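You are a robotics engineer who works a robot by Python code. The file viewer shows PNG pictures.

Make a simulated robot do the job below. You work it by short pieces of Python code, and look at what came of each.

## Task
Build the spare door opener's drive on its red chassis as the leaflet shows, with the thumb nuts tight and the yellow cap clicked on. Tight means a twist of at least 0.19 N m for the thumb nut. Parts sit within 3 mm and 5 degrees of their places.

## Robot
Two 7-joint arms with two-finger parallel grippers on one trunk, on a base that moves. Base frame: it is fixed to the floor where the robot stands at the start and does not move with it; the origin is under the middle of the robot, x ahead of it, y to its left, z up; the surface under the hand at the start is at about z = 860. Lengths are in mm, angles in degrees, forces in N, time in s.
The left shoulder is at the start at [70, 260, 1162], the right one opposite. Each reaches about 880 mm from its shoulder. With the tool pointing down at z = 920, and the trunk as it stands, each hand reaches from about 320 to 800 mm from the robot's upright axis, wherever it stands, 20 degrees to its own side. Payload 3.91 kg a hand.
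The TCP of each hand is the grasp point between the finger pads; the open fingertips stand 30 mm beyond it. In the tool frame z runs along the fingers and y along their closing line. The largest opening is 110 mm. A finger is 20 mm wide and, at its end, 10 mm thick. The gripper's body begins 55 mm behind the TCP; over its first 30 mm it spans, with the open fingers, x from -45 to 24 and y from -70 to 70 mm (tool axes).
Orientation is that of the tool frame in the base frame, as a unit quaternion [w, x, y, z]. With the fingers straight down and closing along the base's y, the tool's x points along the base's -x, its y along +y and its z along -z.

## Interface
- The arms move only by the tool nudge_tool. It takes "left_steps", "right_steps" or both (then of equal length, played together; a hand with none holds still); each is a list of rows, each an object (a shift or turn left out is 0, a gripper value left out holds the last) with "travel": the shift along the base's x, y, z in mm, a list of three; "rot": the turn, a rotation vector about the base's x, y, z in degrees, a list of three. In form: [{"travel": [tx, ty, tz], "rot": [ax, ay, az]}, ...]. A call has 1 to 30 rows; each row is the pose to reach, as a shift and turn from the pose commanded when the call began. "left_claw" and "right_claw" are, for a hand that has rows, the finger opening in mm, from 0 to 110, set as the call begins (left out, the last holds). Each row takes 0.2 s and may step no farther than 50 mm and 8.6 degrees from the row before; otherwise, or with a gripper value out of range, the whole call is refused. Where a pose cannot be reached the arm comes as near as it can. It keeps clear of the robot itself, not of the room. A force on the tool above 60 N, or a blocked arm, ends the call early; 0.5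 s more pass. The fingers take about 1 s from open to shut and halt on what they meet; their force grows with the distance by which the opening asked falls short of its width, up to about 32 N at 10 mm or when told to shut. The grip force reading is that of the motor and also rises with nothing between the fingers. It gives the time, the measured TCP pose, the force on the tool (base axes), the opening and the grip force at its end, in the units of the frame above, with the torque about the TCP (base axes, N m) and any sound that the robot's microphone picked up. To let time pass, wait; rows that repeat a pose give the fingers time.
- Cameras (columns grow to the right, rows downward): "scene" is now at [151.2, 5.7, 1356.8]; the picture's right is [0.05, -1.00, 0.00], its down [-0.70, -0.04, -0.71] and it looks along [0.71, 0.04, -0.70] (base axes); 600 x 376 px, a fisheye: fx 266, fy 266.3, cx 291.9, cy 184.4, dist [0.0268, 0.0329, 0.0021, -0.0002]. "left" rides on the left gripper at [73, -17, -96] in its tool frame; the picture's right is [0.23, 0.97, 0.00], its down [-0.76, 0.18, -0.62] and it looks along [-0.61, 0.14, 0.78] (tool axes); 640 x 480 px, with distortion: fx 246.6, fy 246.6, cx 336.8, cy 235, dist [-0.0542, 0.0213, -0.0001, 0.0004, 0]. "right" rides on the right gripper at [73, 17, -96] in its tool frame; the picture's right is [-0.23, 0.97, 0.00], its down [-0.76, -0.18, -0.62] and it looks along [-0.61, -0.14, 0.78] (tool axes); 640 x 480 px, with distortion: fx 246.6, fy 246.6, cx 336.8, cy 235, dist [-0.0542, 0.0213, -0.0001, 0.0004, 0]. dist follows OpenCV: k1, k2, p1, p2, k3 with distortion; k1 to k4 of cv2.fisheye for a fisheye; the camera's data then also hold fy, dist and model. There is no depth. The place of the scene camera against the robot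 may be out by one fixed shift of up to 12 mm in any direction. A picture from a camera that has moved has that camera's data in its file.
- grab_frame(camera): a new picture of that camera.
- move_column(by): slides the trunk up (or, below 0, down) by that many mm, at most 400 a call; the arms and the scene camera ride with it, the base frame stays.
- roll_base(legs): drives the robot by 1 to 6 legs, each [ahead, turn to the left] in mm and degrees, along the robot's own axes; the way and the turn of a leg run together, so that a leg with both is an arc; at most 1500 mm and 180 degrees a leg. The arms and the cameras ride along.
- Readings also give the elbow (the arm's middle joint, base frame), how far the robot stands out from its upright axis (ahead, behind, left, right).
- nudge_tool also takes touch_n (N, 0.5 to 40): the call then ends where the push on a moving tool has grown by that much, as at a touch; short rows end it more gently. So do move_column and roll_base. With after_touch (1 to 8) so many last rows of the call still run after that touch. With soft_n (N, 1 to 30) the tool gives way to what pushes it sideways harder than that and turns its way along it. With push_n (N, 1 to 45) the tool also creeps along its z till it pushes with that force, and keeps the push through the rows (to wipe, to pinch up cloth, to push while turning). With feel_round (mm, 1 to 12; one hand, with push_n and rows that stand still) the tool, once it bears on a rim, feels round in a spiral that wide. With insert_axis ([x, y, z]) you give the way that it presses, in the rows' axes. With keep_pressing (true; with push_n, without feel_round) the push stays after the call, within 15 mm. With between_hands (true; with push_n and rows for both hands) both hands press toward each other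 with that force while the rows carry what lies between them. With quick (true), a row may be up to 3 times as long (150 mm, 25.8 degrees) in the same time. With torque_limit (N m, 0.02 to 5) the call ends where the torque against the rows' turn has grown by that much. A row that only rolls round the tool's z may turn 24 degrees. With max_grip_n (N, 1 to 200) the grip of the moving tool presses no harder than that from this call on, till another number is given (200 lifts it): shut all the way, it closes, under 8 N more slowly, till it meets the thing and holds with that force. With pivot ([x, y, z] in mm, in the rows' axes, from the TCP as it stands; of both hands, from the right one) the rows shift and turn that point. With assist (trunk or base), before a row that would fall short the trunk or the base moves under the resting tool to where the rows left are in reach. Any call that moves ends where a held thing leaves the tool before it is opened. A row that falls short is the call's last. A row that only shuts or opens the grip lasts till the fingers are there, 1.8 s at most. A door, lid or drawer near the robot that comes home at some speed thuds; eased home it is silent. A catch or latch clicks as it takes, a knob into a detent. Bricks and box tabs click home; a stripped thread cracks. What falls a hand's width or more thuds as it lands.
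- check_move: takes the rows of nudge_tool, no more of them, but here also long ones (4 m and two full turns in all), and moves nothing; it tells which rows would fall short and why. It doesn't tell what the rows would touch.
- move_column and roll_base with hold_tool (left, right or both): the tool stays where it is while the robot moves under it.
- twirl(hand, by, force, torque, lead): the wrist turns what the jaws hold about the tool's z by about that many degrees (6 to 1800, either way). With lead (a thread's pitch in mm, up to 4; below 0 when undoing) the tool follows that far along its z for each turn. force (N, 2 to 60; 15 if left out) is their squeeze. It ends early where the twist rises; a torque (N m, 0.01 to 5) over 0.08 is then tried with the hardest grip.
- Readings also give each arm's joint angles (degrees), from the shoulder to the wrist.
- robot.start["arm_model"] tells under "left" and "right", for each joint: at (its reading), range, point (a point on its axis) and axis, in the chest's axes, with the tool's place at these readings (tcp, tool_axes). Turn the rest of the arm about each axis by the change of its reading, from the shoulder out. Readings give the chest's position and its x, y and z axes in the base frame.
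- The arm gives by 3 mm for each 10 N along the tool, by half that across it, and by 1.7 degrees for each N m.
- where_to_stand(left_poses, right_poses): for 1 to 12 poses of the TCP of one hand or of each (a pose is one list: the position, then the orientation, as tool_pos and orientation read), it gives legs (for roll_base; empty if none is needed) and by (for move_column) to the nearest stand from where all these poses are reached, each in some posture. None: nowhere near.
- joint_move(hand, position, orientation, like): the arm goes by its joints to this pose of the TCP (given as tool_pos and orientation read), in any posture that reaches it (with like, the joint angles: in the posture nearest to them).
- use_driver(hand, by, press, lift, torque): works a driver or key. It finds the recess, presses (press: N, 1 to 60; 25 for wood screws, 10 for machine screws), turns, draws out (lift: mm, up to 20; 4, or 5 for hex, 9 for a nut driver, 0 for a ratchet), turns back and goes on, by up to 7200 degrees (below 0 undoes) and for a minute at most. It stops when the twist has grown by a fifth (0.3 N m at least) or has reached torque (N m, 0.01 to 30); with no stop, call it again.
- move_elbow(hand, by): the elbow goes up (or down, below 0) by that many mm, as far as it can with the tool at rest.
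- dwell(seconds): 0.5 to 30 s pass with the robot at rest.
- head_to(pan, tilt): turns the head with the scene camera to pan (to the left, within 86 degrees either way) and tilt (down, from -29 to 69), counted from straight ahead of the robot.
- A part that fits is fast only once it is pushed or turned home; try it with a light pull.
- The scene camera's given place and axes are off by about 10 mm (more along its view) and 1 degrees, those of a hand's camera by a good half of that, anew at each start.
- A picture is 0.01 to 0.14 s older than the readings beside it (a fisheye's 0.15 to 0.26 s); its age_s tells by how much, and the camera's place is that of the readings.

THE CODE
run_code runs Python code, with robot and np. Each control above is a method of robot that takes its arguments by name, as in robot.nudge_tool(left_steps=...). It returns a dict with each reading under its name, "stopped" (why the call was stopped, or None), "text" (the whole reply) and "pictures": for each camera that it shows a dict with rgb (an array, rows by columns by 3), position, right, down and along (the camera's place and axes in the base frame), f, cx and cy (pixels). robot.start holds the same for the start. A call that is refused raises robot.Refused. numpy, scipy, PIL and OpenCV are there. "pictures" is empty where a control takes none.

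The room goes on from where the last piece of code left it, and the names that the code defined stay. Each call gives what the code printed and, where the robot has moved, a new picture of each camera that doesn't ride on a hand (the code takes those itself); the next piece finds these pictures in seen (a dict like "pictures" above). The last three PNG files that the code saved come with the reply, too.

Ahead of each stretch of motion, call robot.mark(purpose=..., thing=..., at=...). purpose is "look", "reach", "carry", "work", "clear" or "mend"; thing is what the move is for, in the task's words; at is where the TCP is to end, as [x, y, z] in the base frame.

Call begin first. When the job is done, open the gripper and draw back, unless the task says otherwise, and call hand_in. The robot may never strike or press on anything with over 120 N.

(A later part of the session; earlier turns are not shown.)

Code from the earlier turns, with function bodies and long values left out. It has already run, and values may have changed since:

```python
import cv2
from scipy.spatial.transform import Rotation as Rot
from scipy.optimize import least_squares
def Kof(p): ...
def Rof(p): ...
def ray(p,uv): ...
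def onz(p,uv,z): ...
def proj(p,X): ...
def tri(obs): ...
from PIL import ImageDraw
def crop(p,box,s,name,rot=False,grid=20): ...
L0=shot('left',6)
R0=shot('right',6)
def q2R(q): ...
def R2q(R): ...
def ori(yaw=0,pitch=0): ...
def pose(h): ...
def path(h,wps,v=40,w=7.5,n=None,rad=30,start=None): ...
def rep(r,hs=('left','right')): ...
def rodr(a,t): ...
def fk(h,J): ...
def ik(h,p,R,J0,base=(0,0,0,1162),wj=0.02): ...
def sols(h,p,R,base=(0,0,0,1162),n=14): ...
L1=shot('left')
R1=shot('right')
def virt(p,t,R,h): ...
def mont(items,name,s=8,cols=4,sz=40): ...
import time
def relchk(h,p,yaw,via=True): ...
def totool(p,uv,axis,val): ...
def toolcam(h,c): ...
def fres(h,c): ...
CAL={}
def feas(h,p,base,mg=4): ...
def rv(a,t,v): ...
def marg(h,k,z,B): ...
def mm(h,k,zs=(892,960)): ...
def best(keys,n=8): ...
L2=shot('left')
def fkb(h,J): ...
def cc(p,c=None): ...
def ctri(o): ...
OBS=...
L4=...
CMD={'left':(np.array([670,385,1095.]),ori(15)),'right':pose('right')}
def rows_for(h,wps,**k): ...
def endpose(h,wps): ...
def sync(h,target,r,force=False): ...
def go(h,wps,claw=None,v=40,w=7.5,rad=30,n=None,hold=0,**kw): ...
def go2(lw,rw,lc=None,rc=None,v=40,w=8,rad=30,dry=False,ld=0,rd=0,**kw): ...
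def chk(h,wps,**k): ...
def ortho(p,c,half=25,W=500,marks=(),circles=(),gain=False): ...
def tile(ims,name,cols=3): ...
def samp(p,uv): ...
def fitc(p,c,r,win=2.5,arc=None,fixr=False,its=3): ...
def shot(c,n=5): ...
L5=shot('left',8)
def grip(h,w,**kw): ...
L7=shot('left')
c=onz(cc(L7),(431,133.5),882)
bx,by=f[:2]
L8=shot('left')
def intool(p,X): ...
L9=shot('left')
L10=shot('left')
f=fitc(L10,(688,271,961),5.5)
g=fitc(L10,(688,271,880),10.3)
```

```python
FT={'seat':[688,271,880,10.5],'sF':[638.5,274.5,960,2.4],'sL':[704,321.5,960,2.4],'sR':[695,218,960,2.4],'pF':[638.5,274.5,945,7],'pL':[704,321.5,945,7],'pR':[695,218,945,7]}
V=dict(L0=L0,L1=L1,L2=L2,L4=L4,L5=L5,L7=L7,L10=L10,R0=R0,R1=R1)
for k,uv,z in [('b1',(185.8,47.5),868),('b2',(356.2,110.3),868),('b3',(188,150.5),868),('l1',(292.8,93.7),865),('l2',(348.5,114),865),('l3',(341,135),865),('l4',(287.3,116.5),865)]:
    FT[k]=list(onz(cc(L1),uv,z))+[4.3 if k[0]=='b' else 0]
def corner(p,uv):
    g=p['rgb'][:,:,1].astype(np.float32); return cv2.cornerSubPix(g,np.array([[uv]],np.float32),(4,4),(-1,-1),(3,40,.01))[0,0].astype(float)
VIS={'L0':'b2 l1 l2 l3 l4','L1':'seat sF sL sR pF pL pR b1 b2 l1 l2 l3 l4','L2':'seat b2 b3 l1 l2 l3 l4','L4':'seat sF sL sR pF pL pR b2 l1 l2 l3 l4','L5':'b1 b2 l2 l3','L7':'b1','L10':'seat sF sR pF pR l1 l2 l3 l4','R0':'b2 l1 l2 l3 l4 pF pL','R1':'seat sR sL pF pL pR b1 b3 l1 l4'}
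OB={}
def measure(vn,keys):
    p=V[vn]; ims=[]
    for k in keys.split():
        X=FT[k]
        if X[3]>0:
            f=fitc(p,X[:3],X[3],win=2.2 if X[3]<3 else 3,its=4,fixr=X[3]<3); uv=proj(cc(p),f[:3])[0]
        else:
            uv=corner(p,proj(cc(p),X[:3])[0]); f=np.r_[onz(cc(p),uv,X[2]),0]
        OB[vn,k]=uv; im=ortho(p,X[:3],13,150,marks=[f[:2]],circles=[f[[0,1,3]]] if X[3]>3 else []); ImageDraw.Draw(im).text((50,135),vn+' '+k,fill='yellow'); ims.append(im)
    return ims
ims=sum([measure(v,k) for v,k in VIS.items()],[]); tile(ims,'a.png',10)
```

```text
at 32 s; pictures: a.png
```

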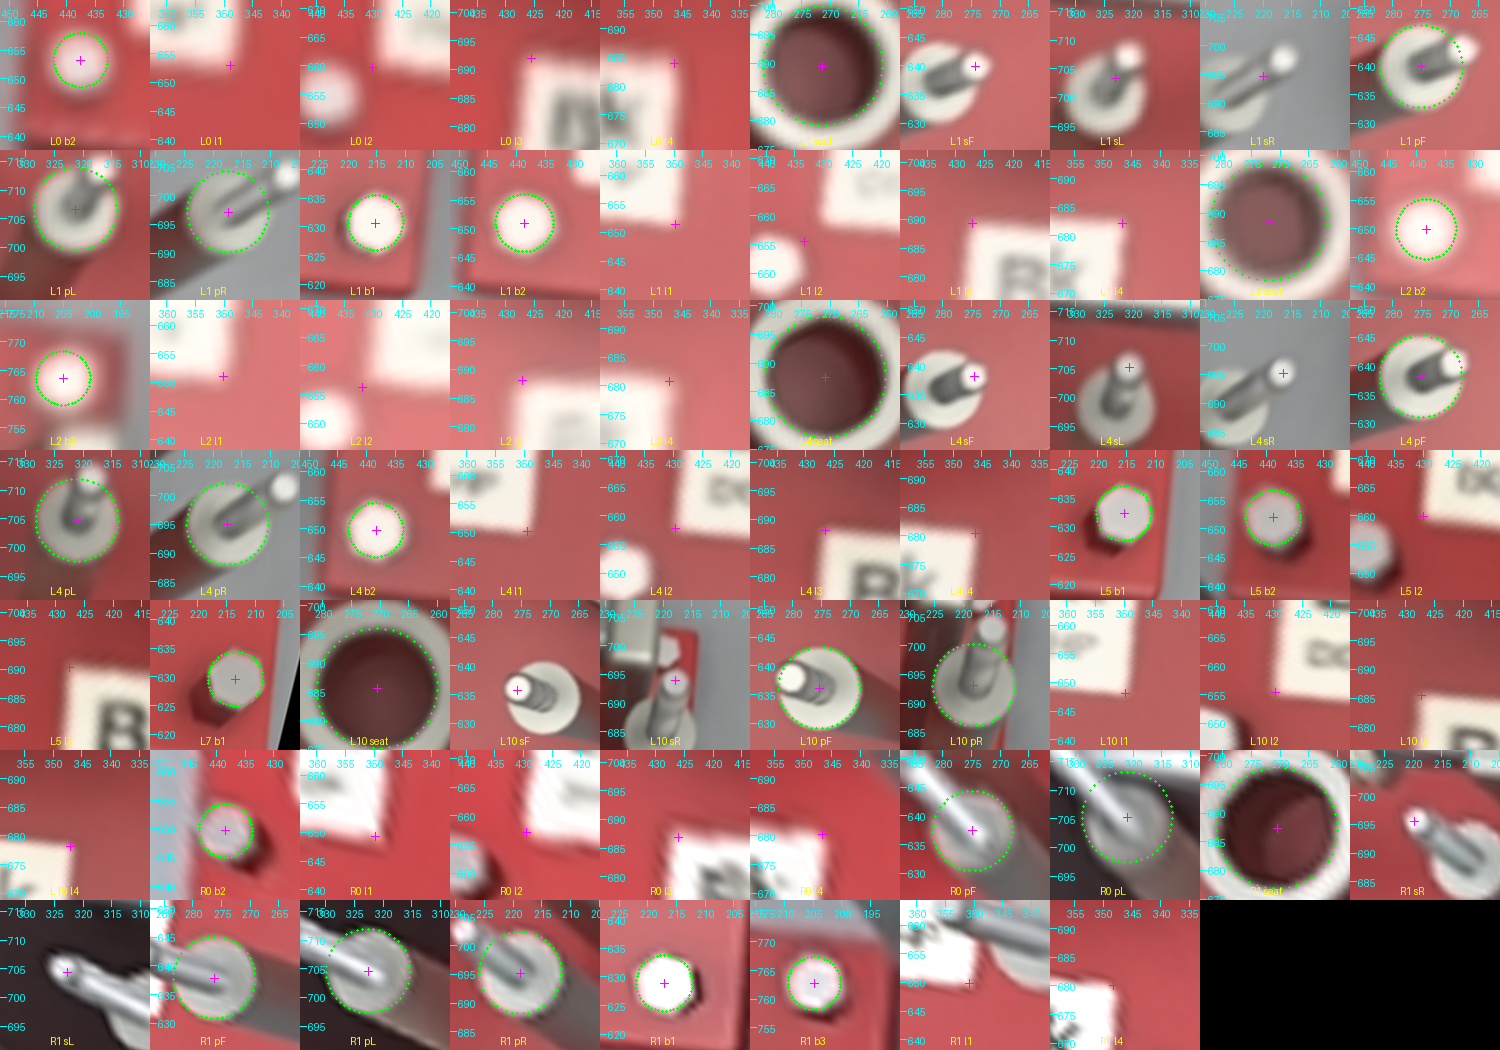

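```python
for k in [('L0','l2'),('L1','sL'),('L1','sR'),('L1','l2'),('L2','l2'),('R1','sL')]: OB.pop(k,None)
DV={}
def adj(p,d): return dict(p,tcp=p['tcp']+d[:3],R=Rot.from_rotvec(d[3:],degrees=True)*p['R'])
def BA():
    vs=sorted({v for v,k in OB}); ks=sorted({k for v,k in OB}); nv=len(vs)
    by={v:[k for vv,k in OB if vv==v] for v in vs}
    def un(x): return {'left':x[:6],'right':x[6:12]},dict(zip(vs,x[12:12+6*nv].reshape(-1,6))),dict(zip(ks,x[12+6*nv:].reshape(-1,3)))
    def f(x,show=False):
        C,D,X=un(x); r=[]
        for h in C: r+=[fres(h,C[h])/.7,C[h][:3]/5,C[h][3:]/.5]
        for v in vs:
            p=V[v]; e=proj(cc(adj(p,D[v]),C[p['cam']]),[X[k] for k in by[v]])-[OB[v,k] for k in by[v]]
            r+=[e.ravel()/.3,D[v][:3]/1.2,D[v][3:]/.13]
            if show: print(v,D[v],'max px',np.abs(e).max().round(2),by[v][np.abs(e).max(1).argmax()])
        for a in 'FLR': r+=[(X['s'+a]-X['p'+a])[:2]/.05]
        for grp in (['sF','sL','sR'],['pF','pL','pR'],['b1','b2','b3'],['l1','l2','l3','l4']): r+=[np.diff([X[k][2] for k in grp])/.05]
        return np.concatenate(r)
    x0=np.r_[CAL['left'],CAL['right'],np.concatenate([DV.get(v,np.zeros(6)) for v in vs]),np.concatenate([FT[k][:3] for k in ks])]
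    s=least_squares(f,x0,loss='soft_l1',f_scale=2,max_nfev=12); C,D,X=un(s.x); f(s.x,True); CAL.update(C); DV.update(D); print(C)
    for k in X: FT[k][:3]=list(X[k]); print(k,X[k],end='; ')
BA()
print(); print(intool(adj(L10,DV['L10']),FT['seat'])); f=fitc(L10,(688,271,961),5.5);print(intool(L10,f))
print(tri([(cc(adj(V[v],DV[v])),proj(cc(V[v]),fitc(V[v],(573,370,882),5.5)[:3])[0]) for v in('L0','L1','L4','L5','R0')]))
```

```text
L0 [-0.14  0.09 -0.07  0.09  0.27  0.09] max px 0.36 l3
L1 [-0.29 -0.1  -0.16 -0.03  0.06 -0.23] max px 0.97 b1
L10 [ 1.6  -0.29  0.05  0.04 -0.44 -0.05] max px 0.94 sF
L2 [ 0.   -0.03  0.05 -0.11 -0.06 -0.07] max px 0.4 b3
L4 [-0.06 -0.02 -0.17  0.01 -0.15  0.04] max px 0.87 sR
L5 [-0.64 -0.02  0.06 -0.05  0.26 -0.16] max px 0.52 b1
L7 [ 0.27  0.41 -0.14  0.17 -0.01  0.45] max px 0.14 b1
R0 [ 0.01  0.04  0.    0.02 -0.07  0.  ] max px 0.85 pL
R1 [-0.08 -0.09 -0.11 -0.09 -0.09  0.  ] max px 0.86 seat
{'left': array([-2.11,  2.81,  5.95, -0.04,  0.29, -0.17]), 'right': array([-0.4 ,  1.5 ,  1.34,  0.14, -0.11, -0.45])}
b1 [629.98 215.51 868.03]; b2 [650.75 438.37 868.03]; b3 [764.15 203.26 868.03]; l1 [650.93 349.76 864.94]; l2 [658.6  429.6  864.95]; l3 [688.89 426.66 864.95]; l4 [681.29 346.62 864.96]; pF [638.27 275.11 945.01]; pL [704.6  321.25 945.02]; pR [695.15 217.78 945.01]; sF [638.24 275.09 960.28]; sL [704.59 321.26 960.29]; sR [695.15 217.76 960.31]; seat [688.2  270.72 879.66]; 
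[  2.63   0.63 105.38]
[ 0.23 -0.33 24.  ]
(array([572.86, 369.92, 883.25]), [array([-0.2,  1. ]), array([-0.5, -0.8]), array([ 0.8, -1.1]), array([1.4, 2.3]), array([-1.5, -0.6])])
at 32 s; pictures: none, as the robot has not moved
```

```python
import scipy.optimize as so
_ls=so.least_squares
def least_squares(f,x0,**k):
    if k.get('max_nfev')==12: k.update(max_nfev=40,x_scale='jac',jac=lambda x:np.array([(f(x+1e-3*e)-f0)/1e-3 for f0 in [f(x)] for e in np.eye(len(x))]).T)
    return _ls(f,x0,**k)
t0=time.time();BA();print(time.time()-t0)
print(); print(intool(adj(L10,DV['L10']),FT['seat'])); f=fitc(L10,(688,271,961),5.5);print(intool(L10,f))
print(tri([(cc(adj(V[v],DV[v])),proj(cc(V[v]),fitc(V[v],(573,370,882),5.5)[:3])[0]) for v in('L0','L1','L4','L5','R0')]))
```

```text
L0 [-0.92  0.31 -0.14 -0.    0.06  0.04] max px 0.34 l3
L1 [-0.63 -0.65 -1.33 -0.03 -0.02 -0.03] max px 0.19 b1
L10 [ 1.66 -0.27  0.4   0.05  0.08 -0.03] max px 0.5 sF
L2 [ 0.59 -0.45  0.53 -0.06 -0.07 -0.04] max px 0.19 b3
L4 [ 0.24  0.19 -0.26 -0.03  0.01  0.14] max px 0.33 sR
L5 [-2.12 -0.35  0.67  0.05  0.01 -0.13] max px 0.14 b1
L7 [ 0.64  0.67 -0.04  0.01 -0.    0.03] max px 0.02 b1
R0 [ 0.32  0.66  0.2   0.02 -0.04  0.02] max px 0.41 pL
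R1 [-0.06 -0.09 -0.15 -0.02  0.04 -0.01] max px 0.2 pR
{'left': array([-2.15,  3.01,  5.  ,  0.03,  0.56, -0.18]), 'right': array([-0.67,  1.47,  1.12,  0.08,  0.04, -0.45])}
b1 [627.99 215.81 869.95]; b2 [648.45 437.37 869.95]; b3 [761.19 203.73 869.94]; l1 [648.96 349.24 866.51]; l2 [656.52 428.82 866.51]; l3 [686.51 425.9  866.52]; l4 [679.06 346.23 866.52]; pF [637.34 275.17 946.02]; pL [703.75 321.06 946.03]; pR [694.12 217.87 946.02]; sF [637.31 275.16 962.4 ]; sL [703.74 321.06 962.4 ]; sR [694.11 217.86 962.4 ]; seat [686.93 270.47 879.27]; 2.6011815071105957

[  3.07   0.45 106.13]
[ 0.32 -0.18 24.  ]
(array([571.34, 369.33, 884.7 ]), [array([-0.3,  1.2]), array([-0.1, -0.8]), array([ 0.8, -1.1]), array([0.9, 2.7]), array([-1.4, -1. ])])
at 32 s; pictures: none, as the robot has not moved
```

```python
FT['bush0']=[572.5,369.5,882,5.5];FT['bush1']=[514,391,882,5.5];V['L8']=L8
ims=sum([measure(v,'bush0') for v in('L0','L1','L4','L5','R0')],[])+measure('L7','bush1')+measure('L8','bush1');tile(ims,'a.png',10)
BA()
print(); print(intool(adj(L10,DV['L10']),FT['seat'])); zb=intool(adj(L8,DV['L8']),FT['bush1'])[2]; f=fitc(L10,(688,271,985-zb),5.5);print(intool(L10,f))
```

```text
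L0 [ 0.04  0.29 -0.25 -0.01  0.06  0.06] max px 0.53 bush0
L1 [-0.72 -0.79 -1.42 -0.   -0.06  0.01] max px 0.42 b1
L10 [ 1.18 -0.36  0.54  0.11  0.06 -0.02] max px 0.43 sF
L2 [ 1.01 -0.36  0.5  -0.05 -0.12 -0.01] max px 0.14 b3
L4 [ 0.07  0.31 -0.11 -0.02  0.02  0.14] max px 0.29 sR
L5 [-1.91  0.4   0.96 -0.07  0.12 -0.29] max px 0.63 bush0
L7 [ 0.48  0.6   0.04  0.01 -0.    0.02] max px 0.01 b1
L8 [-0.05 -0.15 -0.07 -0.    0.    0.  ] max px 0.0 bush1
R0 [-0.09  0.01 -0.09 -0.02 -0.13  0.09] max px 2.5 bush0
R1 [-0.24  0.02 -0.21 -0.01  0.12 -0.04] max px 0.21 l4
{'left': array([-2.44,  3.13,  4.68,  0.07,  0.73, -0.16]), 'right': array([-0.4 ,  1.25,  1.28,  0.08, -0.06, -0.58])}
b1 [627.51 215.87 870.36]; b2 [647.73 437.13 870.36]; b3 [760.48 203.79 870.36]; bush0 [571.11 369.16 882.81]; bush1 [515.88 392.9  877.74]; l1 [648.23 349.06 866.89]; l2 [655.79 428.61 866.89]; l3 [685.7  425.64 866.9 ]; l4 [678.29 346.05 866.9 ]; pF [636.79 275.09 946.31]; pL [703.09 321.05 946.31]; pR [693.53 217.81 946.31]; sF [636.77 275.08 962.76]; sL [703.09 321.05 962.76]; sR [693.52 217.81 962.77]; seat [686.18 270.35 879.66]; 
[  3.4    0.41 105.88]
[-2.3   0.3  28.18]
at 32 s; pictures: a.png
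```

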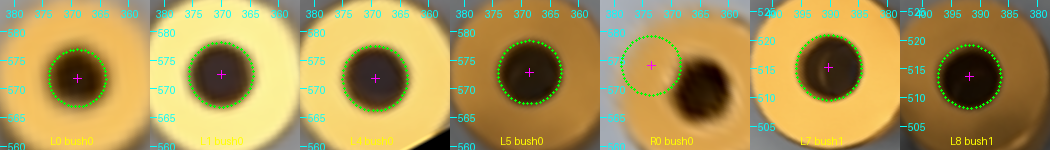

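```python
for k in [('R0','bush0'),('L7','bush1'),('L8','bush1')]: OB.pop(k,None)
robot.mark(purpose='carry',thing='bronze bush',at=[686,271,909])
go('left',[((685.9,270.9,950),None),((685.9,270.9,930),None)],v=20)
L11=shot('left',3)
r=go('left',[((685.9,270.9,907),None)],v=3,touch_n=5); print(r['text'][:300])
L12=shot('left'); crop(L11,(230,110,430,270),5,'a.png');crop(L12,(230,110,430,270),5,'b.png')
```

```text
t 33.1 stopped: None
left [686.1 273.4 931.9] ypr [15.06 -0.02  0.11] F [-0.3, -0.6, -0.1] T [0.0, -0.01, -0.01] w 28.7 gf 31.9 J [79.6, 4.0, -120.1, 97.8, -60.7, -14.2, -145.6]
left joints allow a turn about the tool's z of : [40.0, -320.0]
left cmd [685.9 270.9 930. ] read [0.2 2.5 1.9] fk [ 3.56  1.51 -0.63] pic [ 2.35  4.4  -0.52] rot [0.11 0.01 0.06] [0.1  0.06 0.09] [-0.05  0.08  0.06]
t 34.2 stopped: stopped in row 3 (left hand): the force on the tool changed by as much as was asked; the commanded pose now lies on the row's line, as far along as the tool got
left [686.2 271.5 927. ] ypr [15.06  0.1   0.13] F [0.3, 0.2, 0.3] T [0.0, -0.04, 0.0] w 28.7 gf 31.6 J [79.3, 3.8, -120.3, 97.2, -60.5, -14.2, -146.0]
left joints allow a turn about the tool's z of : [30.0, -320.0]
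stopped in row 3 (left hand) : the force on the tool changed by as much as was asked; the commanded pose now lies on the row's line, as far along as the tool got
left resync, off by [ 0.3  0.6 20. ] 0.2
time_s: 34.2
left_tool_pos: [686.2, 271.5, 927.0]
left_orientation: [-0.001, -0.131, 0.991, 0.001]
left_contact_force: [0.3, 0.2, 0.3]
left_wrist_torque: [0.0, -0.04, 0.0]
left_grip_width: 28.7
left_grip_force: 31.6
left_joint angles: [79.3, 3.8, -120.3, 97.2, -60.5, -14.2, -146.0]
left_elbow: [769.
left cmd [686.2 271.5 927. ] read [0. 0. 0.] fk [ 3.48  0.35 -0.62] pic [0.9  2.44 0.1 ] rot [0.1  0.13 0.06] [0.18 0.05 0.01] [0.02 0.1  0.08]
at 34 s; pictures: scene, a.png, b.png
```

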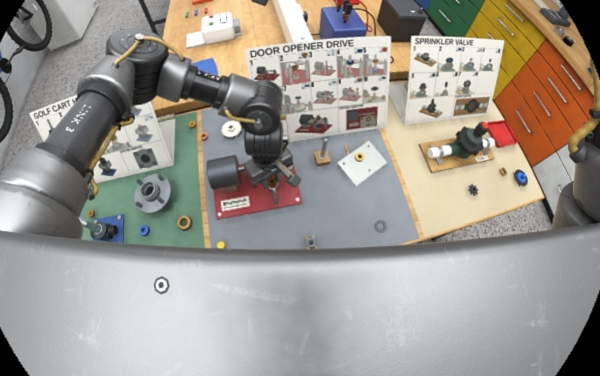

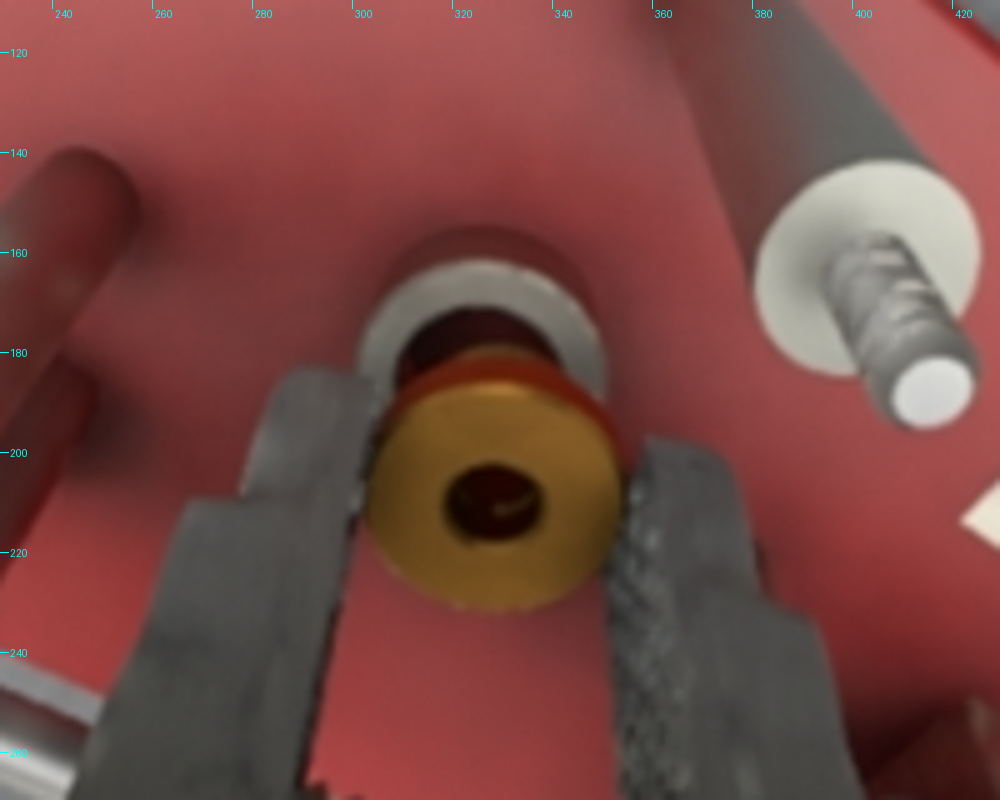

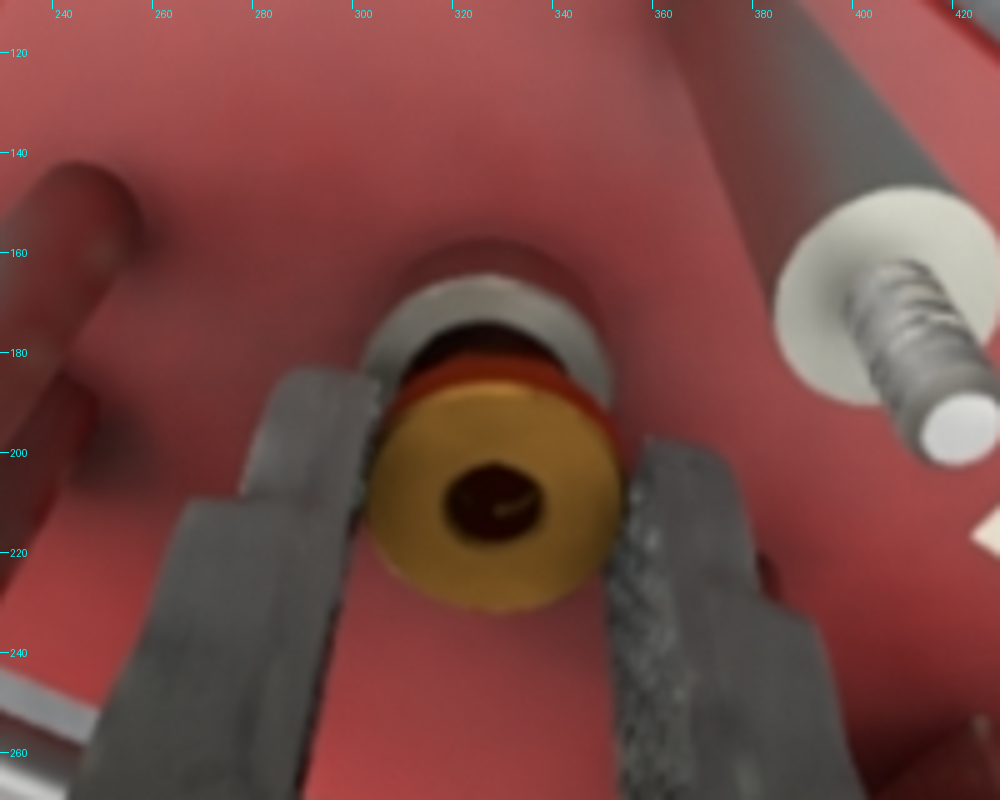

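```python
BA();print()
CMD['left']=(np.array([685.9,270.9,926.]),ori(15)); L12['tcp']=CMD['left'][0]
for p in (L11,L12):
    for r_,arc in ((10.5,[(150,255)]),(15.5,[(130,280)])):
        g=fitc(p,FT['seat'][:3],r_,arc=arc,fixr=True); print('seat',g,intool(p,g))
    for k in('sF','pF'):
        g=fitc(p,FT[k][:3],FT[k][3]); print(k,g,g[:3]-FT[k][:3])
    f=fitc(p,p['tcp']-[0,0,23.5],5.5);print('bush',f,intool(p,f))
print(fitc(L10,FT['seat'][:3],15.5))
```

```text
L0 [-0.77  0.31 -0.2  -0.    0.07  0.05] max px 0.35 l3
L1 [-0.63 -0.69 -1.37 -0.02 -0.02 -0.02] max px 0.17 pF
L10 [ 1.65 -0.32  0.45  0.06  0.09 -0.02] max px 0.5 sF
L2 [ 0.59 -0.4   0.52 -0.06 -0.07 -0.03] max px 0.18 b3
L4 [ 0.19  0.13 -0.28 -0.02  0.01  0.16] max px 0.32 sR
L5 [-2.19 -0.16  0.68  0.02  0.01 -0.18] max px 0.16 bush0
L7 [ 0.58  0.63 -0.06  0.01 -0.    0.02] max px 0.02 b1
R0 [ 0.33  0.63  0.23  0.02 -0.04  0.02] max px 0.41 pL
R1 [-0.06 -0.13 -0.09 -0.02  0.05 -0.01] max px 0.19 pR
{'left': array([-2.15,  3.05,  5.  ,  0.05,  0.56, -0.17]), 'right': array([-0.67,  1.47,  1.11,  0.09,  0.05, -0.45])}
b1 [627.94 215.75 869.95]; b2 [648.42 437.32 869.95]; b3 [761.18 203.67 869.95]; bush0 [571.84 369.09 879.64]; l1 [648.94 349.17 866.55]; l2 [656.48 428.76 866.56]; l3 [686.47 425.82 866.56]; l4 [679.03 346.15 866.57]; pF [637.32 275.12 946.06]; pL [703.72 321.   946.06]; pR [694.12 217.82 946.06]; sF [637.29 275.11 962.44]; sL [703.71 321.   962.44]; sR [694.1  217.81 962.44]; seat [686.91 270.41 879.32]; 
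seat [685.73 267.93 879.32  10.5    0.05] [ 0.93 -2.83 50.68]
seat [687.85 272.76 879.32  15.5    0.19] [-2.36  1.29 50.68]
sF [637.61 276.43 962.44   2.76   0.09] [0.31 1.32 0.  ]
pF [636.29 272.52 946.06   6.98   0.01] [-1.03 -2.6   0.  ]
bush [685.12 270.23 906.5    5.2    0.16] [ 0.93 -0.45 23.5 ]
seat [685.49 268.85 879.32  10.5    0.05] [ 0.93 -1.88 46.68]
seat [685.05 268.47 879.32  15.5    0.06] [ 1.45 -2.13 46.68]
sF [636.94 274.08 962.44   3.42   0.18] [-0.36 -1.02  0.  ]
pF [636.14 273.03 946.06   6.87   0.01] [-1.18 -2.09  0.  ]
bush [685.15 270.28 902.5    5.22   0.16] [ 0.89 -0.4  23.5 ]
[685.36 270.55 879.32  15.47   0.06]
at 34 s; pictures: none, as the robot has not moved
```

```python
def tt(p,uv,val,axis=2): return totool(cc(p),uv,axis,val)
print(tt(L11,[(328.5,178.3)],45.5),tt(L11,[(328.5,180.8)],32),tt(L11,[(328.5,186.5),(328.3,231.5),(328.3,210)],27),tt(L12,[(328.5,180.5)],32),tt(L12,[(328.5,186.5),(328.3,231.8),(328.3,210.3)],27))
for p in (L8,L9,L10,L11,L12):
    print(p['rgb'][175:190,329 if p is not L8 else 333,0])
```

```text
[[ 9.17 -2.54 45.5 ]] [[13.99 -3.24 32.  ]] [[ 13.21  -2.95  27.  ]
 [-15.59   3.11  27.  ]
 [ -0.91  -0.03  27.  ]] [[14.16 -3.28 32.  ]] [[ 13.21  -2.95  27.  ]
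 [-15.81   3.15  27.  ]
 [ -1.11   0.01  27.  ]]
[ 62  62  62  60  46  50  67  75  76  77  84 105 122 112  98]
[ 66  64  64  61  47  43  60  73  75  75  84 116 151 149 111]
[129 127 125 120 109 103 106 108 110 108 109 127 149 150 138]
[ 44  44  42  55  77  88  92  95  99  99 104 132 162 161 138]
[ 31  25  27  28  33  48  73  92  98  97 101 130 161 159 138]
at 34 s; pictures: none, as the robot has not moved
```

```python
def rel(h,dx=0,dy=0,dz=0,tool=None):
    p,R=CMD[h]; d=np.array([dx,dy,dz],float)
    if tool is not None: d+=R.apply([tool[0],tool[1],0])
    return p+d
robot.mark(purpose='carry',thing='bronze bush',at=[685,268.5,911])
go('left',[(rel('left',dz=.7,tool=(1.9,-2.0)),None)],n=2)
L13=shot('left',3); g=fitc(L13,(685.3,268.6,879.3),15.5,arc=[(130,280)],fixr=True); e=intool(L13,g); print(e)
if np.hypot(e[0]+.7,e[1])<.9:
    r=go('left',[(rel('left',dz=-18),None)],v=3,touch_n=6)
L14=shot('left'); crop(L14,(230,110,430,270),5,'b.png')
```

```text
t 35.0 stopped: None
left [684.7 270.1 929.3] ypr [15.06  0.08  0.24] F [0.3, 0.5, 0.0] T [0.03, -0.02, -0.02] w 28.7 gf 32.2 J [79.2, 3.3, -120.1, 97.0, -60.7, -14.1, -145.6]
left joints allow a turn about the tool's z of : [40.0, -320.0]
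left cmd [684.58 268.48 926.7 ] read [0.12 1.62 2.6 ] fk [ 2.66 -0.06  0.01] pic [-0.06  2.83  1.61] rot [0.21 0.14 0.06] [0.15 0.14 0.08] [0.13 0.06 0.15]
[-0.9  0.4 47.4]
t 36.8 stopped: stopped in row 6 (left hand): the force on the tool changed by as much as was asked; the commanded pose now lies on the row's line, as far along as the tool got
left [685.4 269.5 914.3] ypr [15.06  0.08  0.24] F [-0.9, 1.1, 0.3] T [0.01, -0.02, 0.02] w 28.7 gf 32.7 J [77.7, 3.1, -120.9, 94.9, -59.5, -14.6, -147.3]
left joints allow a turn about the tool's z of : [30.0, -330.0]
stopped in row 6 (left hand) : the force on the tool changed by as much as was asked; the commanded pose now lies on the row's line, as far along as the tool got
left resync, off by [0.82 1.02 5.6 ] 0.3
left cmd [685.4 269.5 914.3] read [0. 0. 0.] fk [ 2.61 -0.76 -1.45] pic [ 0.68  0.46 -1.03] rot [0.21 0.14 0.06] [0.14 0.17 0.08] [0.13 0.1  0.11]
at 37 s; pictures: scene, b.png
```

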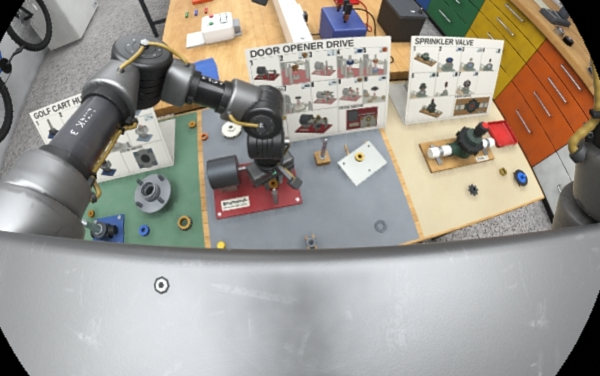

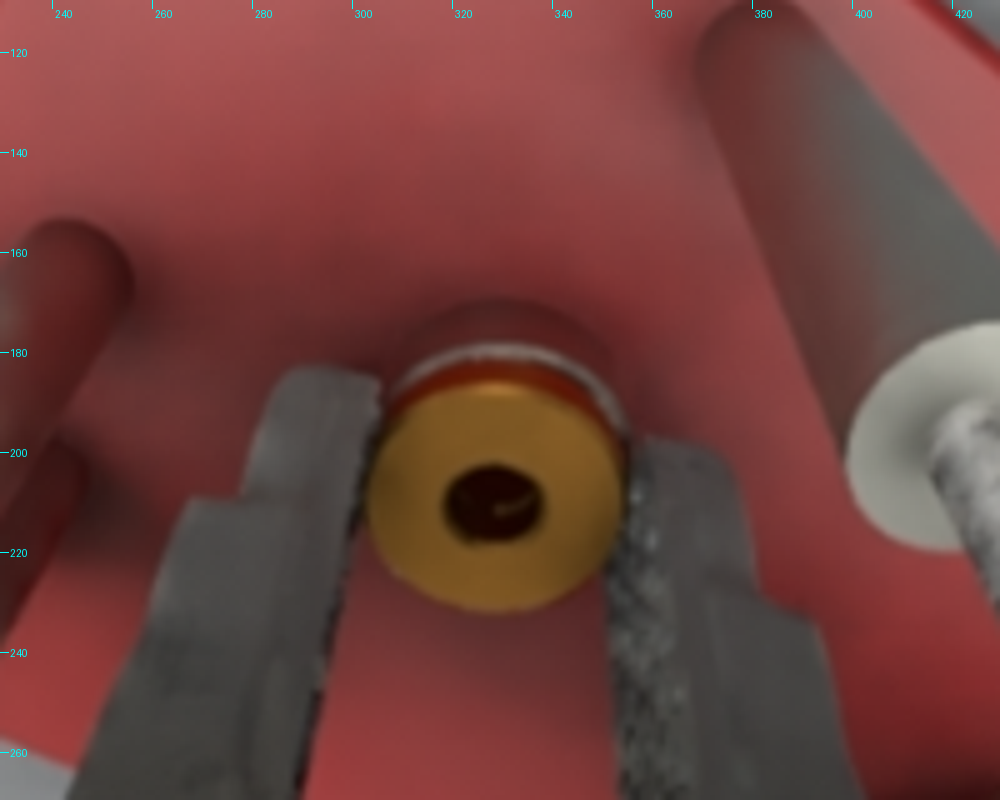

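```python
for n,o in OBS.items():
    if n in('blue','shaft','orange','white','nutA','nutB','nutC','cap'): print(n,ctri(o)[0])
CMD['left']=(np.array([685.3,269.5,913.3]),ori(15))
LW=[((685.3,269.5,1025),None),((650,480,1030),ori(50)),((659,672,1000),ori(75)),((659,672,945),None)]
RW=[((800,90,1260),ori(-80,20)),((745,90,1150),ori(-150,0)),((732,106,1030),ori(-210))]
go2(LW,RW,dry=True,w=8.4)
```

```text
cap [560.64 453.05 870.55]
blue [660.08 671.98 880.78]
nutA [549.41 691.8  876.26]
nutB [767.01 876.46 871.32]
nutC [982.97 476.19 871.08]
orange [920.36 441.99 870.52]
white [916.34 348.18 883.3 ]
shaft [731.84 106.65 970.89]
25 right hand would fall short: row 23, 24, 25 (row 23: joint 3, 7 at its end (1 is at the shoulder); short by 8.0 mm and 166.0 degrees; another posture of the arm reaches the last pose; with assist the robot looks for a place from which the rows are in reach)
at 37 s; pictures: scene
```

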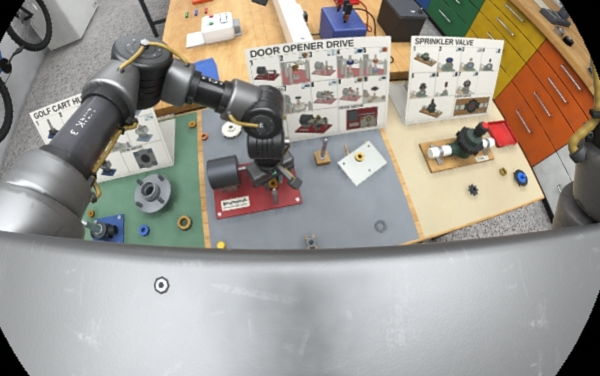

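```python
def rows_for(h,wps,**k):
    rows=path(h,wps,start=CMD[h],**k); prev=np.zeros(3)
    for r in rows:
        a=np.array(r['rot']); n=np.linalg.norm(a)
        if n>1e-6:
            b=a*(n-360)/n
            if np.linalg.norm(b-prev)<np.linalg.norm(a-prev): a=b
        r['rot']=a.tolist(); prev=a
    return rows
go2(LW,RW,dry=True,w=8.4,v=30)
robot.mark(purpose='clear',thing='bronze bush',at=[685,270,1025])
grip('left',44)
robot.mark(purpose='reach',thing='shaft (right hand) and blue gear (left hand)',at=[732,106,975])
go2(LW,RW,rc=34,w=8.4,v=30)
L15=shot('left');R3=shot('right'); crop(L15,(0,0,640,340),2,'a.png',grid=50);crop(R3,(0,0,640,340),2,'b.png',grid=50)
```

```text
25 every row is in reach
t 37.6 stopped: None
left [685.6 269.5 914.2] ypr [15.06 -0.02  0.11] F [0.9, 0.7, -0.8] T [-0.03, 0.0, 0.05] w 43.7 gf 0.1 J [77.7, 3.1, -121.0, 94.8, -59.5, -14.7, -147.4]
left_mean force : [-0.09, 0.28, 0.16]
right_mean force : [0.21, 0.24, -0.01]
left joints allow a turn about the tool's z of : [30.0, -330.0]
t 43.1 stopped: None
left [659.  673.1 946. ] ypr [75.05  0.    0.  ] F [0.8, 0.6, 1.0] T [0.01, -0.04, 0.0] w 43.7 gf 0.1 J [76.0, 73.1, -123.7, 125.0, -50.6, -28.4, -135.7]
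right [ 730.3  105.2 1029.2] ypr [149.87   0.09   0.33] F [0.0, -0.2, -1.1] T [-0.02, 0.0, -0.01] w 33.6 gf 0.2 J [90.4, 10.1, -112.8, 93.1, -67.6, -0.9, 6.5]
left joints allow a turn about the tool's z of : [30.0, -300.0]
right joints allow a turn about the tool's z of : [170.0, -190.0]
left cmd [659. 672. 945.] read [0.  1.1 1. ] fk [ 3.   -0.15 -0.58] pic [1.64 2.11 0.44] rot [0.   0.   0.05] [0.   0.08 0.04] [-0.12  0.02 -0.  ]
right cmd [ 732.  106. 1030.] read [-1.7 -0.8 -0.8] fk [ 1.63 -2.96 -0.86] pic [-1.81 -0.71  0.67] rot [-0.33  0.09 -0.13] [-0.33  0.04 -0.18] [-0.24  0.09 -0.18]
at 43 s; pictures: scene, a.png, b.png
```

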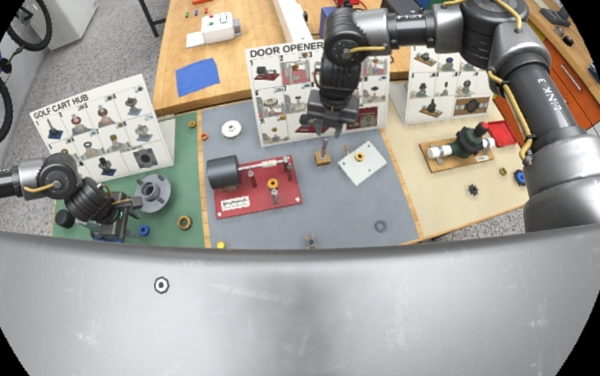

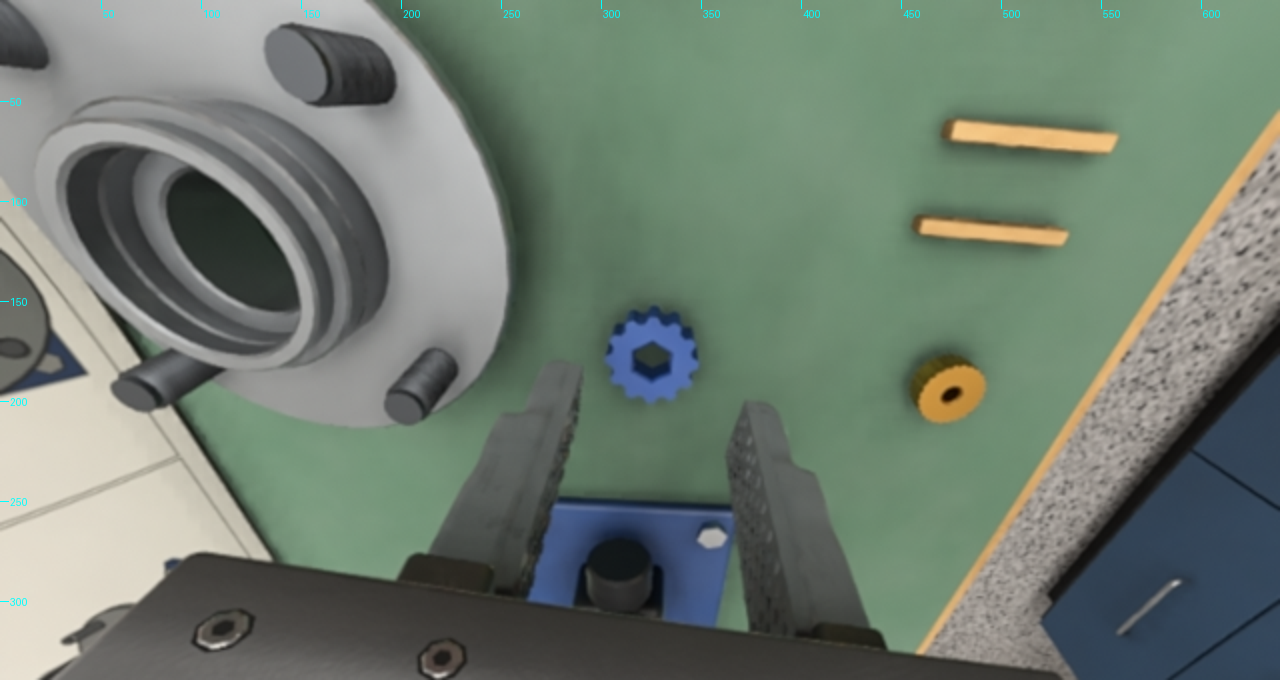

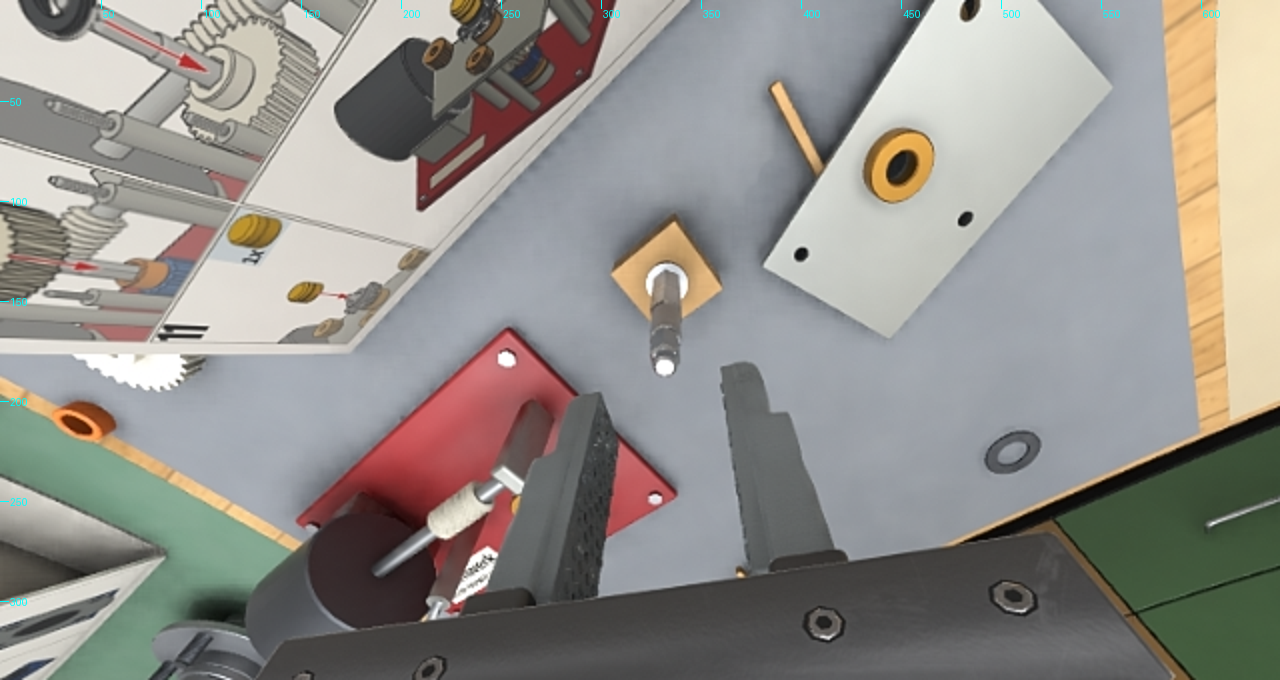

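```python
V['R3']=R3;V['L15']=L15
FT['shtop']=[731.5,106.5,970.5,3];FT['plb']=[695,-3,880,5.5];FT['nutA']=[549.5,692,874,3];FT['blue']=[660,672,877,6.8]
X=ctri([(R3,(451.5,84)),(R1,(327,161)),(R0,(351,246.5))]);print(X);FT['plb'][:3]=list(X[0])
X=ctri([(L15,(326,180)),(L1,(500.5,161)),(L4,(501.5,214.5))]);print(X);FT['blue'][:3]=list(X[0])
X=ctri([(L15,(475.5,196.5)),(L1,(566.5,83)),(L4,(580,157.5))]);print(X);FT['nutA'][:3]=list(X[0])
ims=measure('R3','shtop plb b1 b3')+measure('R1','shtop plb')+measure('L1','shtop nutA blue')+measure('L2','shtop')+measure('R0','plb')+measure('L0','plb nutA')+measure('L4','nutA blue')+measure('L15','nutA blue')
tile(ims,'a.png',8); crop(R3,(310,120,356,195),14,'b.png',grid=10)
BA()
```

```text
(array([699.79,  -2.4 , 881.72]), [array([ 1.2, -1.7]), array([ 0.1, -0.8]), array([0.5, 0.2])])
(array([662.81, 676.72, 872.42]), [array([-0.8,  0.5]), array([-0.8, -0.2]), array([ 0.9, -0. ])])
(array([550.51, 693.21, 873.84]), [array([0.2, 1.5]), array([-2. ,  0.3]), array([ 1. , -0.1])])
L0 [-0.75 -0.04 -0.13  0.03  0.08  0.11] max px 0.33 l4
L1 [-0.97 -0.27 -1.68 -0.11 -0.04 -0.05] max px 0.17 pF
L10 [ 1.47 -0.06  0.6   0.09  0.08 -0.03] max px 0.5 sF
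L15 [ 0.33  0.31  0.38  0.01  0.   -0.01] max px 0.03 blue
L2 [ 0.5  -0.37  0.2  -0.05 -0.04 -0.01] max px 0.16 b3
L4 [-0.08  0.21 -0.29 -0.01  0.01  0.15] max px 0.3 sR
L5 [-2.27 -0.13  0.97  0.02  0.01 -0.19] max px 0.15 bush0
L7 [ 0.63  0.5   0.11  0.   -0.01  0.02] max px 0.02 b1
R0 [ 0.43  0.9  -0.13  0.   -0.03  0.03] max px 0.41 pL
R1 [-0.14  0.18 -0.6  -0.02  0.04  0.  ] max px 0.24 sR
R3 [ 0.39 -1.34  0.34 -0.04  0.03 -0.03] max px 0.08 b1
{'left': array([-2.1 ,  2.98,  4.96,  0.05,  0.54, -0.23]), 'right': array([-0.59,  1.35,  1.11,  0.01,  0.03, -0.44])}
b1 [627.79 215.99 870.56]; b2 [648.1  437.27 870.56]; b3 [760.83 204.18 870.56]; blue [663.21 679.13 868.1 ]; bush0 [571.71 369.08 880.15]; l1 [648.7  349.26 867.18]; l2 [656.15 428.73 867.19]; l3 [686.09 425.81 867.19]; l4 [678.74 346.27 867.19]; nutA [549.47 694.35 871.  ]; pF [637.12 275.3  946.39]; pL [703.42 321.17 946.4 ]; pR [693.89 218.1  946.4 ]; plb [699.68  -2.56 880.65]; sF [637.09 275.29 962.73]; sL [703.41 321.17 962.73]; sR [693.88 218.1  962.73]; seat [686.65 270.65 879.88]; shtop [731.92 106.51 971.05];
at 43 s; pictures: a.png, b.png
```

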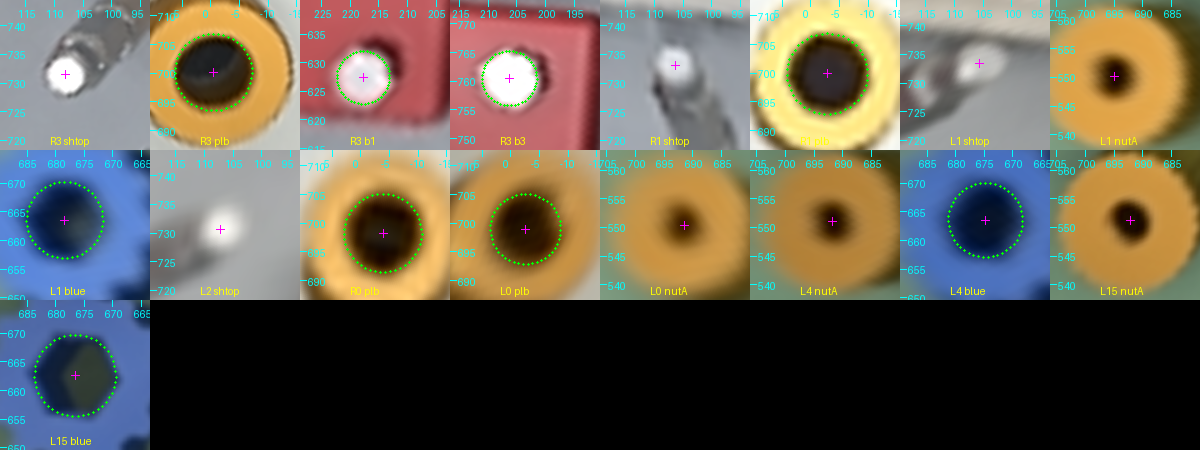

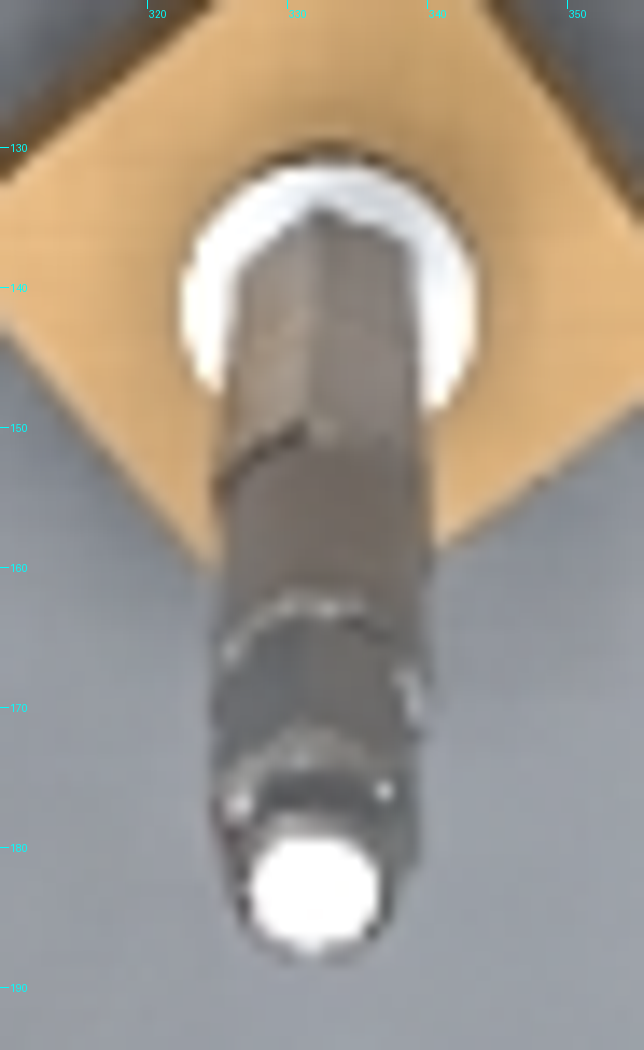

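```python
A=adj(R3,DV['R3']); q=cc(A); ax=np.array(FT['shtop'][:2])
def zon(q,uv,ax,r=0):
    d=ray(q,uv)[0]; o=q['position']; u=(o[:2]-ax)/np.linalg.norm(o[:2]-ax); t=((ax+u*r-o[:2])@u)/(d[:2]@u); return o+t*d
c=zon(q,(333,141.5),ax); print('collar',c,fitc(A,c,10,arc=[(-150,60)]))
for uv in [(332.5,134),(326.3,139),(339,137)]:
    v=onz(q,uv,c[2])-c; print(np.hypot(*v[:2]),np.degrees(np.arctan2(v[1],v[0])))
print('hex1 end',zon(q,(331.7,149.7),ax,6.9),'round end',zon(q,(331.5,162),ax,5.8),'hex2 end',zon(q,(331.3,171.7),ax,5.5))
tile([ortho(A,c,14),ortho(adj(R1,DV['R1']),c,14),ortho(L15,(662.7,677,871),22)],'a.png')
```

```text
collar [732.17 106.75 881.59] [731.72 107.17 881.59  10.3    0.05]
7.1693880551620905 -39.364408141556616
6.923059118821444 26.81783879577088
7.2617781697231205 -96.18884565492004
hex1 end [737.58 102.41 924.51] round end [736.62 103.   947.91] hex2 end [736.3  103.1  964.58]
at 43 s; pictures: a.png
```

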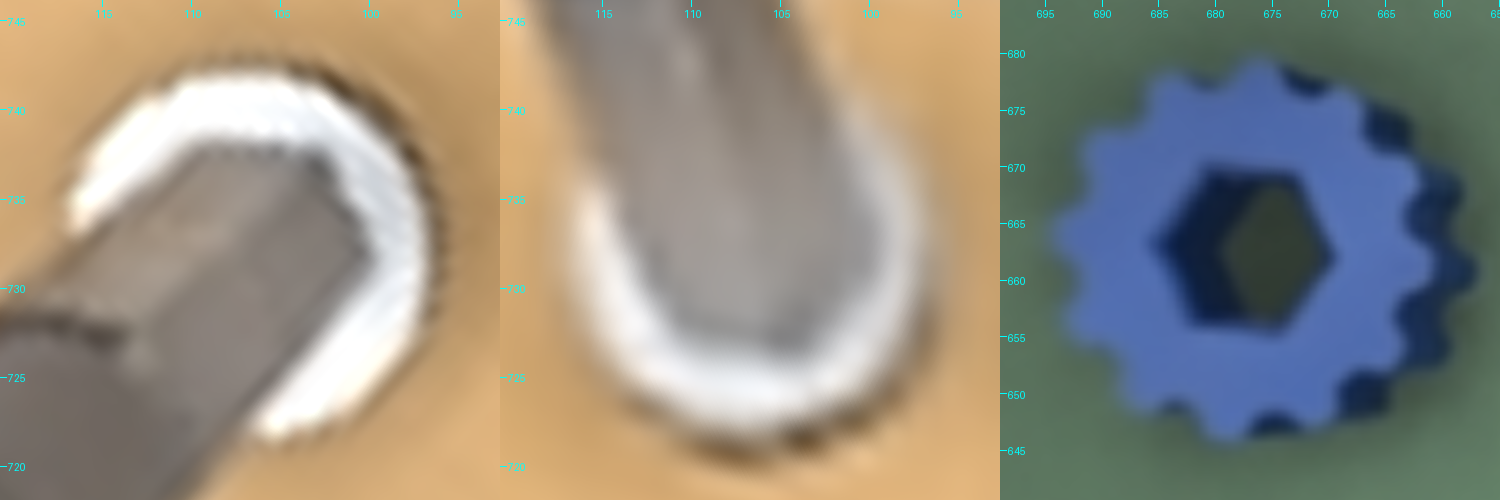

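```python
f=fitc(R3,FT['shtop'][:3],3,fixr=True); print(f)
robot.mark(purpose='reach',thing='shaft (right hand) and blue gear (left hand)',at=[732,107,980])
go2([((662.7,677.5,915),ori(71)),((662.7,677.5,896),None)],[((f[0],f[1],1005),ori(145)),((f[0],f[1],980),None)],rc=24,v=15)
L16=shot('left');R4=shot('right'); crop(L16,(250,140,410,260),6,'a.png');crop(R4,(250,120,410,260),6,'b.png')
g=fitc(R4,FT['shtop'][:3],3.2); print(g,intool(R4,g)); g=fitc(R4,(731.7,107.2,881.6),10.3,arc=[(-140,50)]); print(g,intool(R4,g))
g=fitc(L16,(662.7,677.5,871),7); print(g,intool(L16,g)); print(fitc(L15,(662.7,677.5,871),7))
```

```text
[731.65 107.77 971.05   3.     0.1 ]
t 44.4 stopped: None
left [661.7 676.3 897.5] ypr [70.88  0.05  0.32] F [-0.3, 0.6, 0.2] T [0.02, 0.01, 0.01] w 43.7 gf 0.0 J [68.5, 69.3, -124.2, 116.9, -41.3, -28.6, -145.7]
right [732.1 107.5 980.2] ypr [145.09  -0.01   0.36] F [-0.7, 0.6, -0.4] T [0.01, -0.06, -0.03] w 24.1 gf 0.2 J [84.6, 8.5, -114.4, 87.0, -64.9, -4.0, 7.2]
left joints allow a turn about the tool's z of : [30.0, -320.0]
right joints allow a turn about the tool's z of : [170.0, -190.0]
left cmd [662.7 677.5 896. ] read [-1.  -1.2  1.5] fk [ 2.41 -2.13 -0.03] pic [-0.92  1.21  0.52] rot [ 0.05  0.32 -0.12] [ 0.06  0.18 -0.07] [ 0.03  0.15 -0.02]
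right cmd [731.65 107.77 980.  ] read [ 0.45 -0.27  0.2 ] fk [ 3.8  -1.59 -1.18] pic [-0.05 -0.18  0.28] rot [-0.29  0.21  0.09] [-0.25  0.2   0.12] [-0.33  0.24  0.05]
[729.32 107.07 971.05   2.96   0.05] [-1.5   1.91  8.95]
[729.73 107.6  881.6   10.12   0.05] [-1.48  1.24 98.4 ]
[664.08 678.21 871.     6.8    0.19] [-1.12 -1.07 25.  ]
[662.67 677.25 871.     7.15   0.2 ]
at 44 s; pictures: scene, a.png, b.png
```

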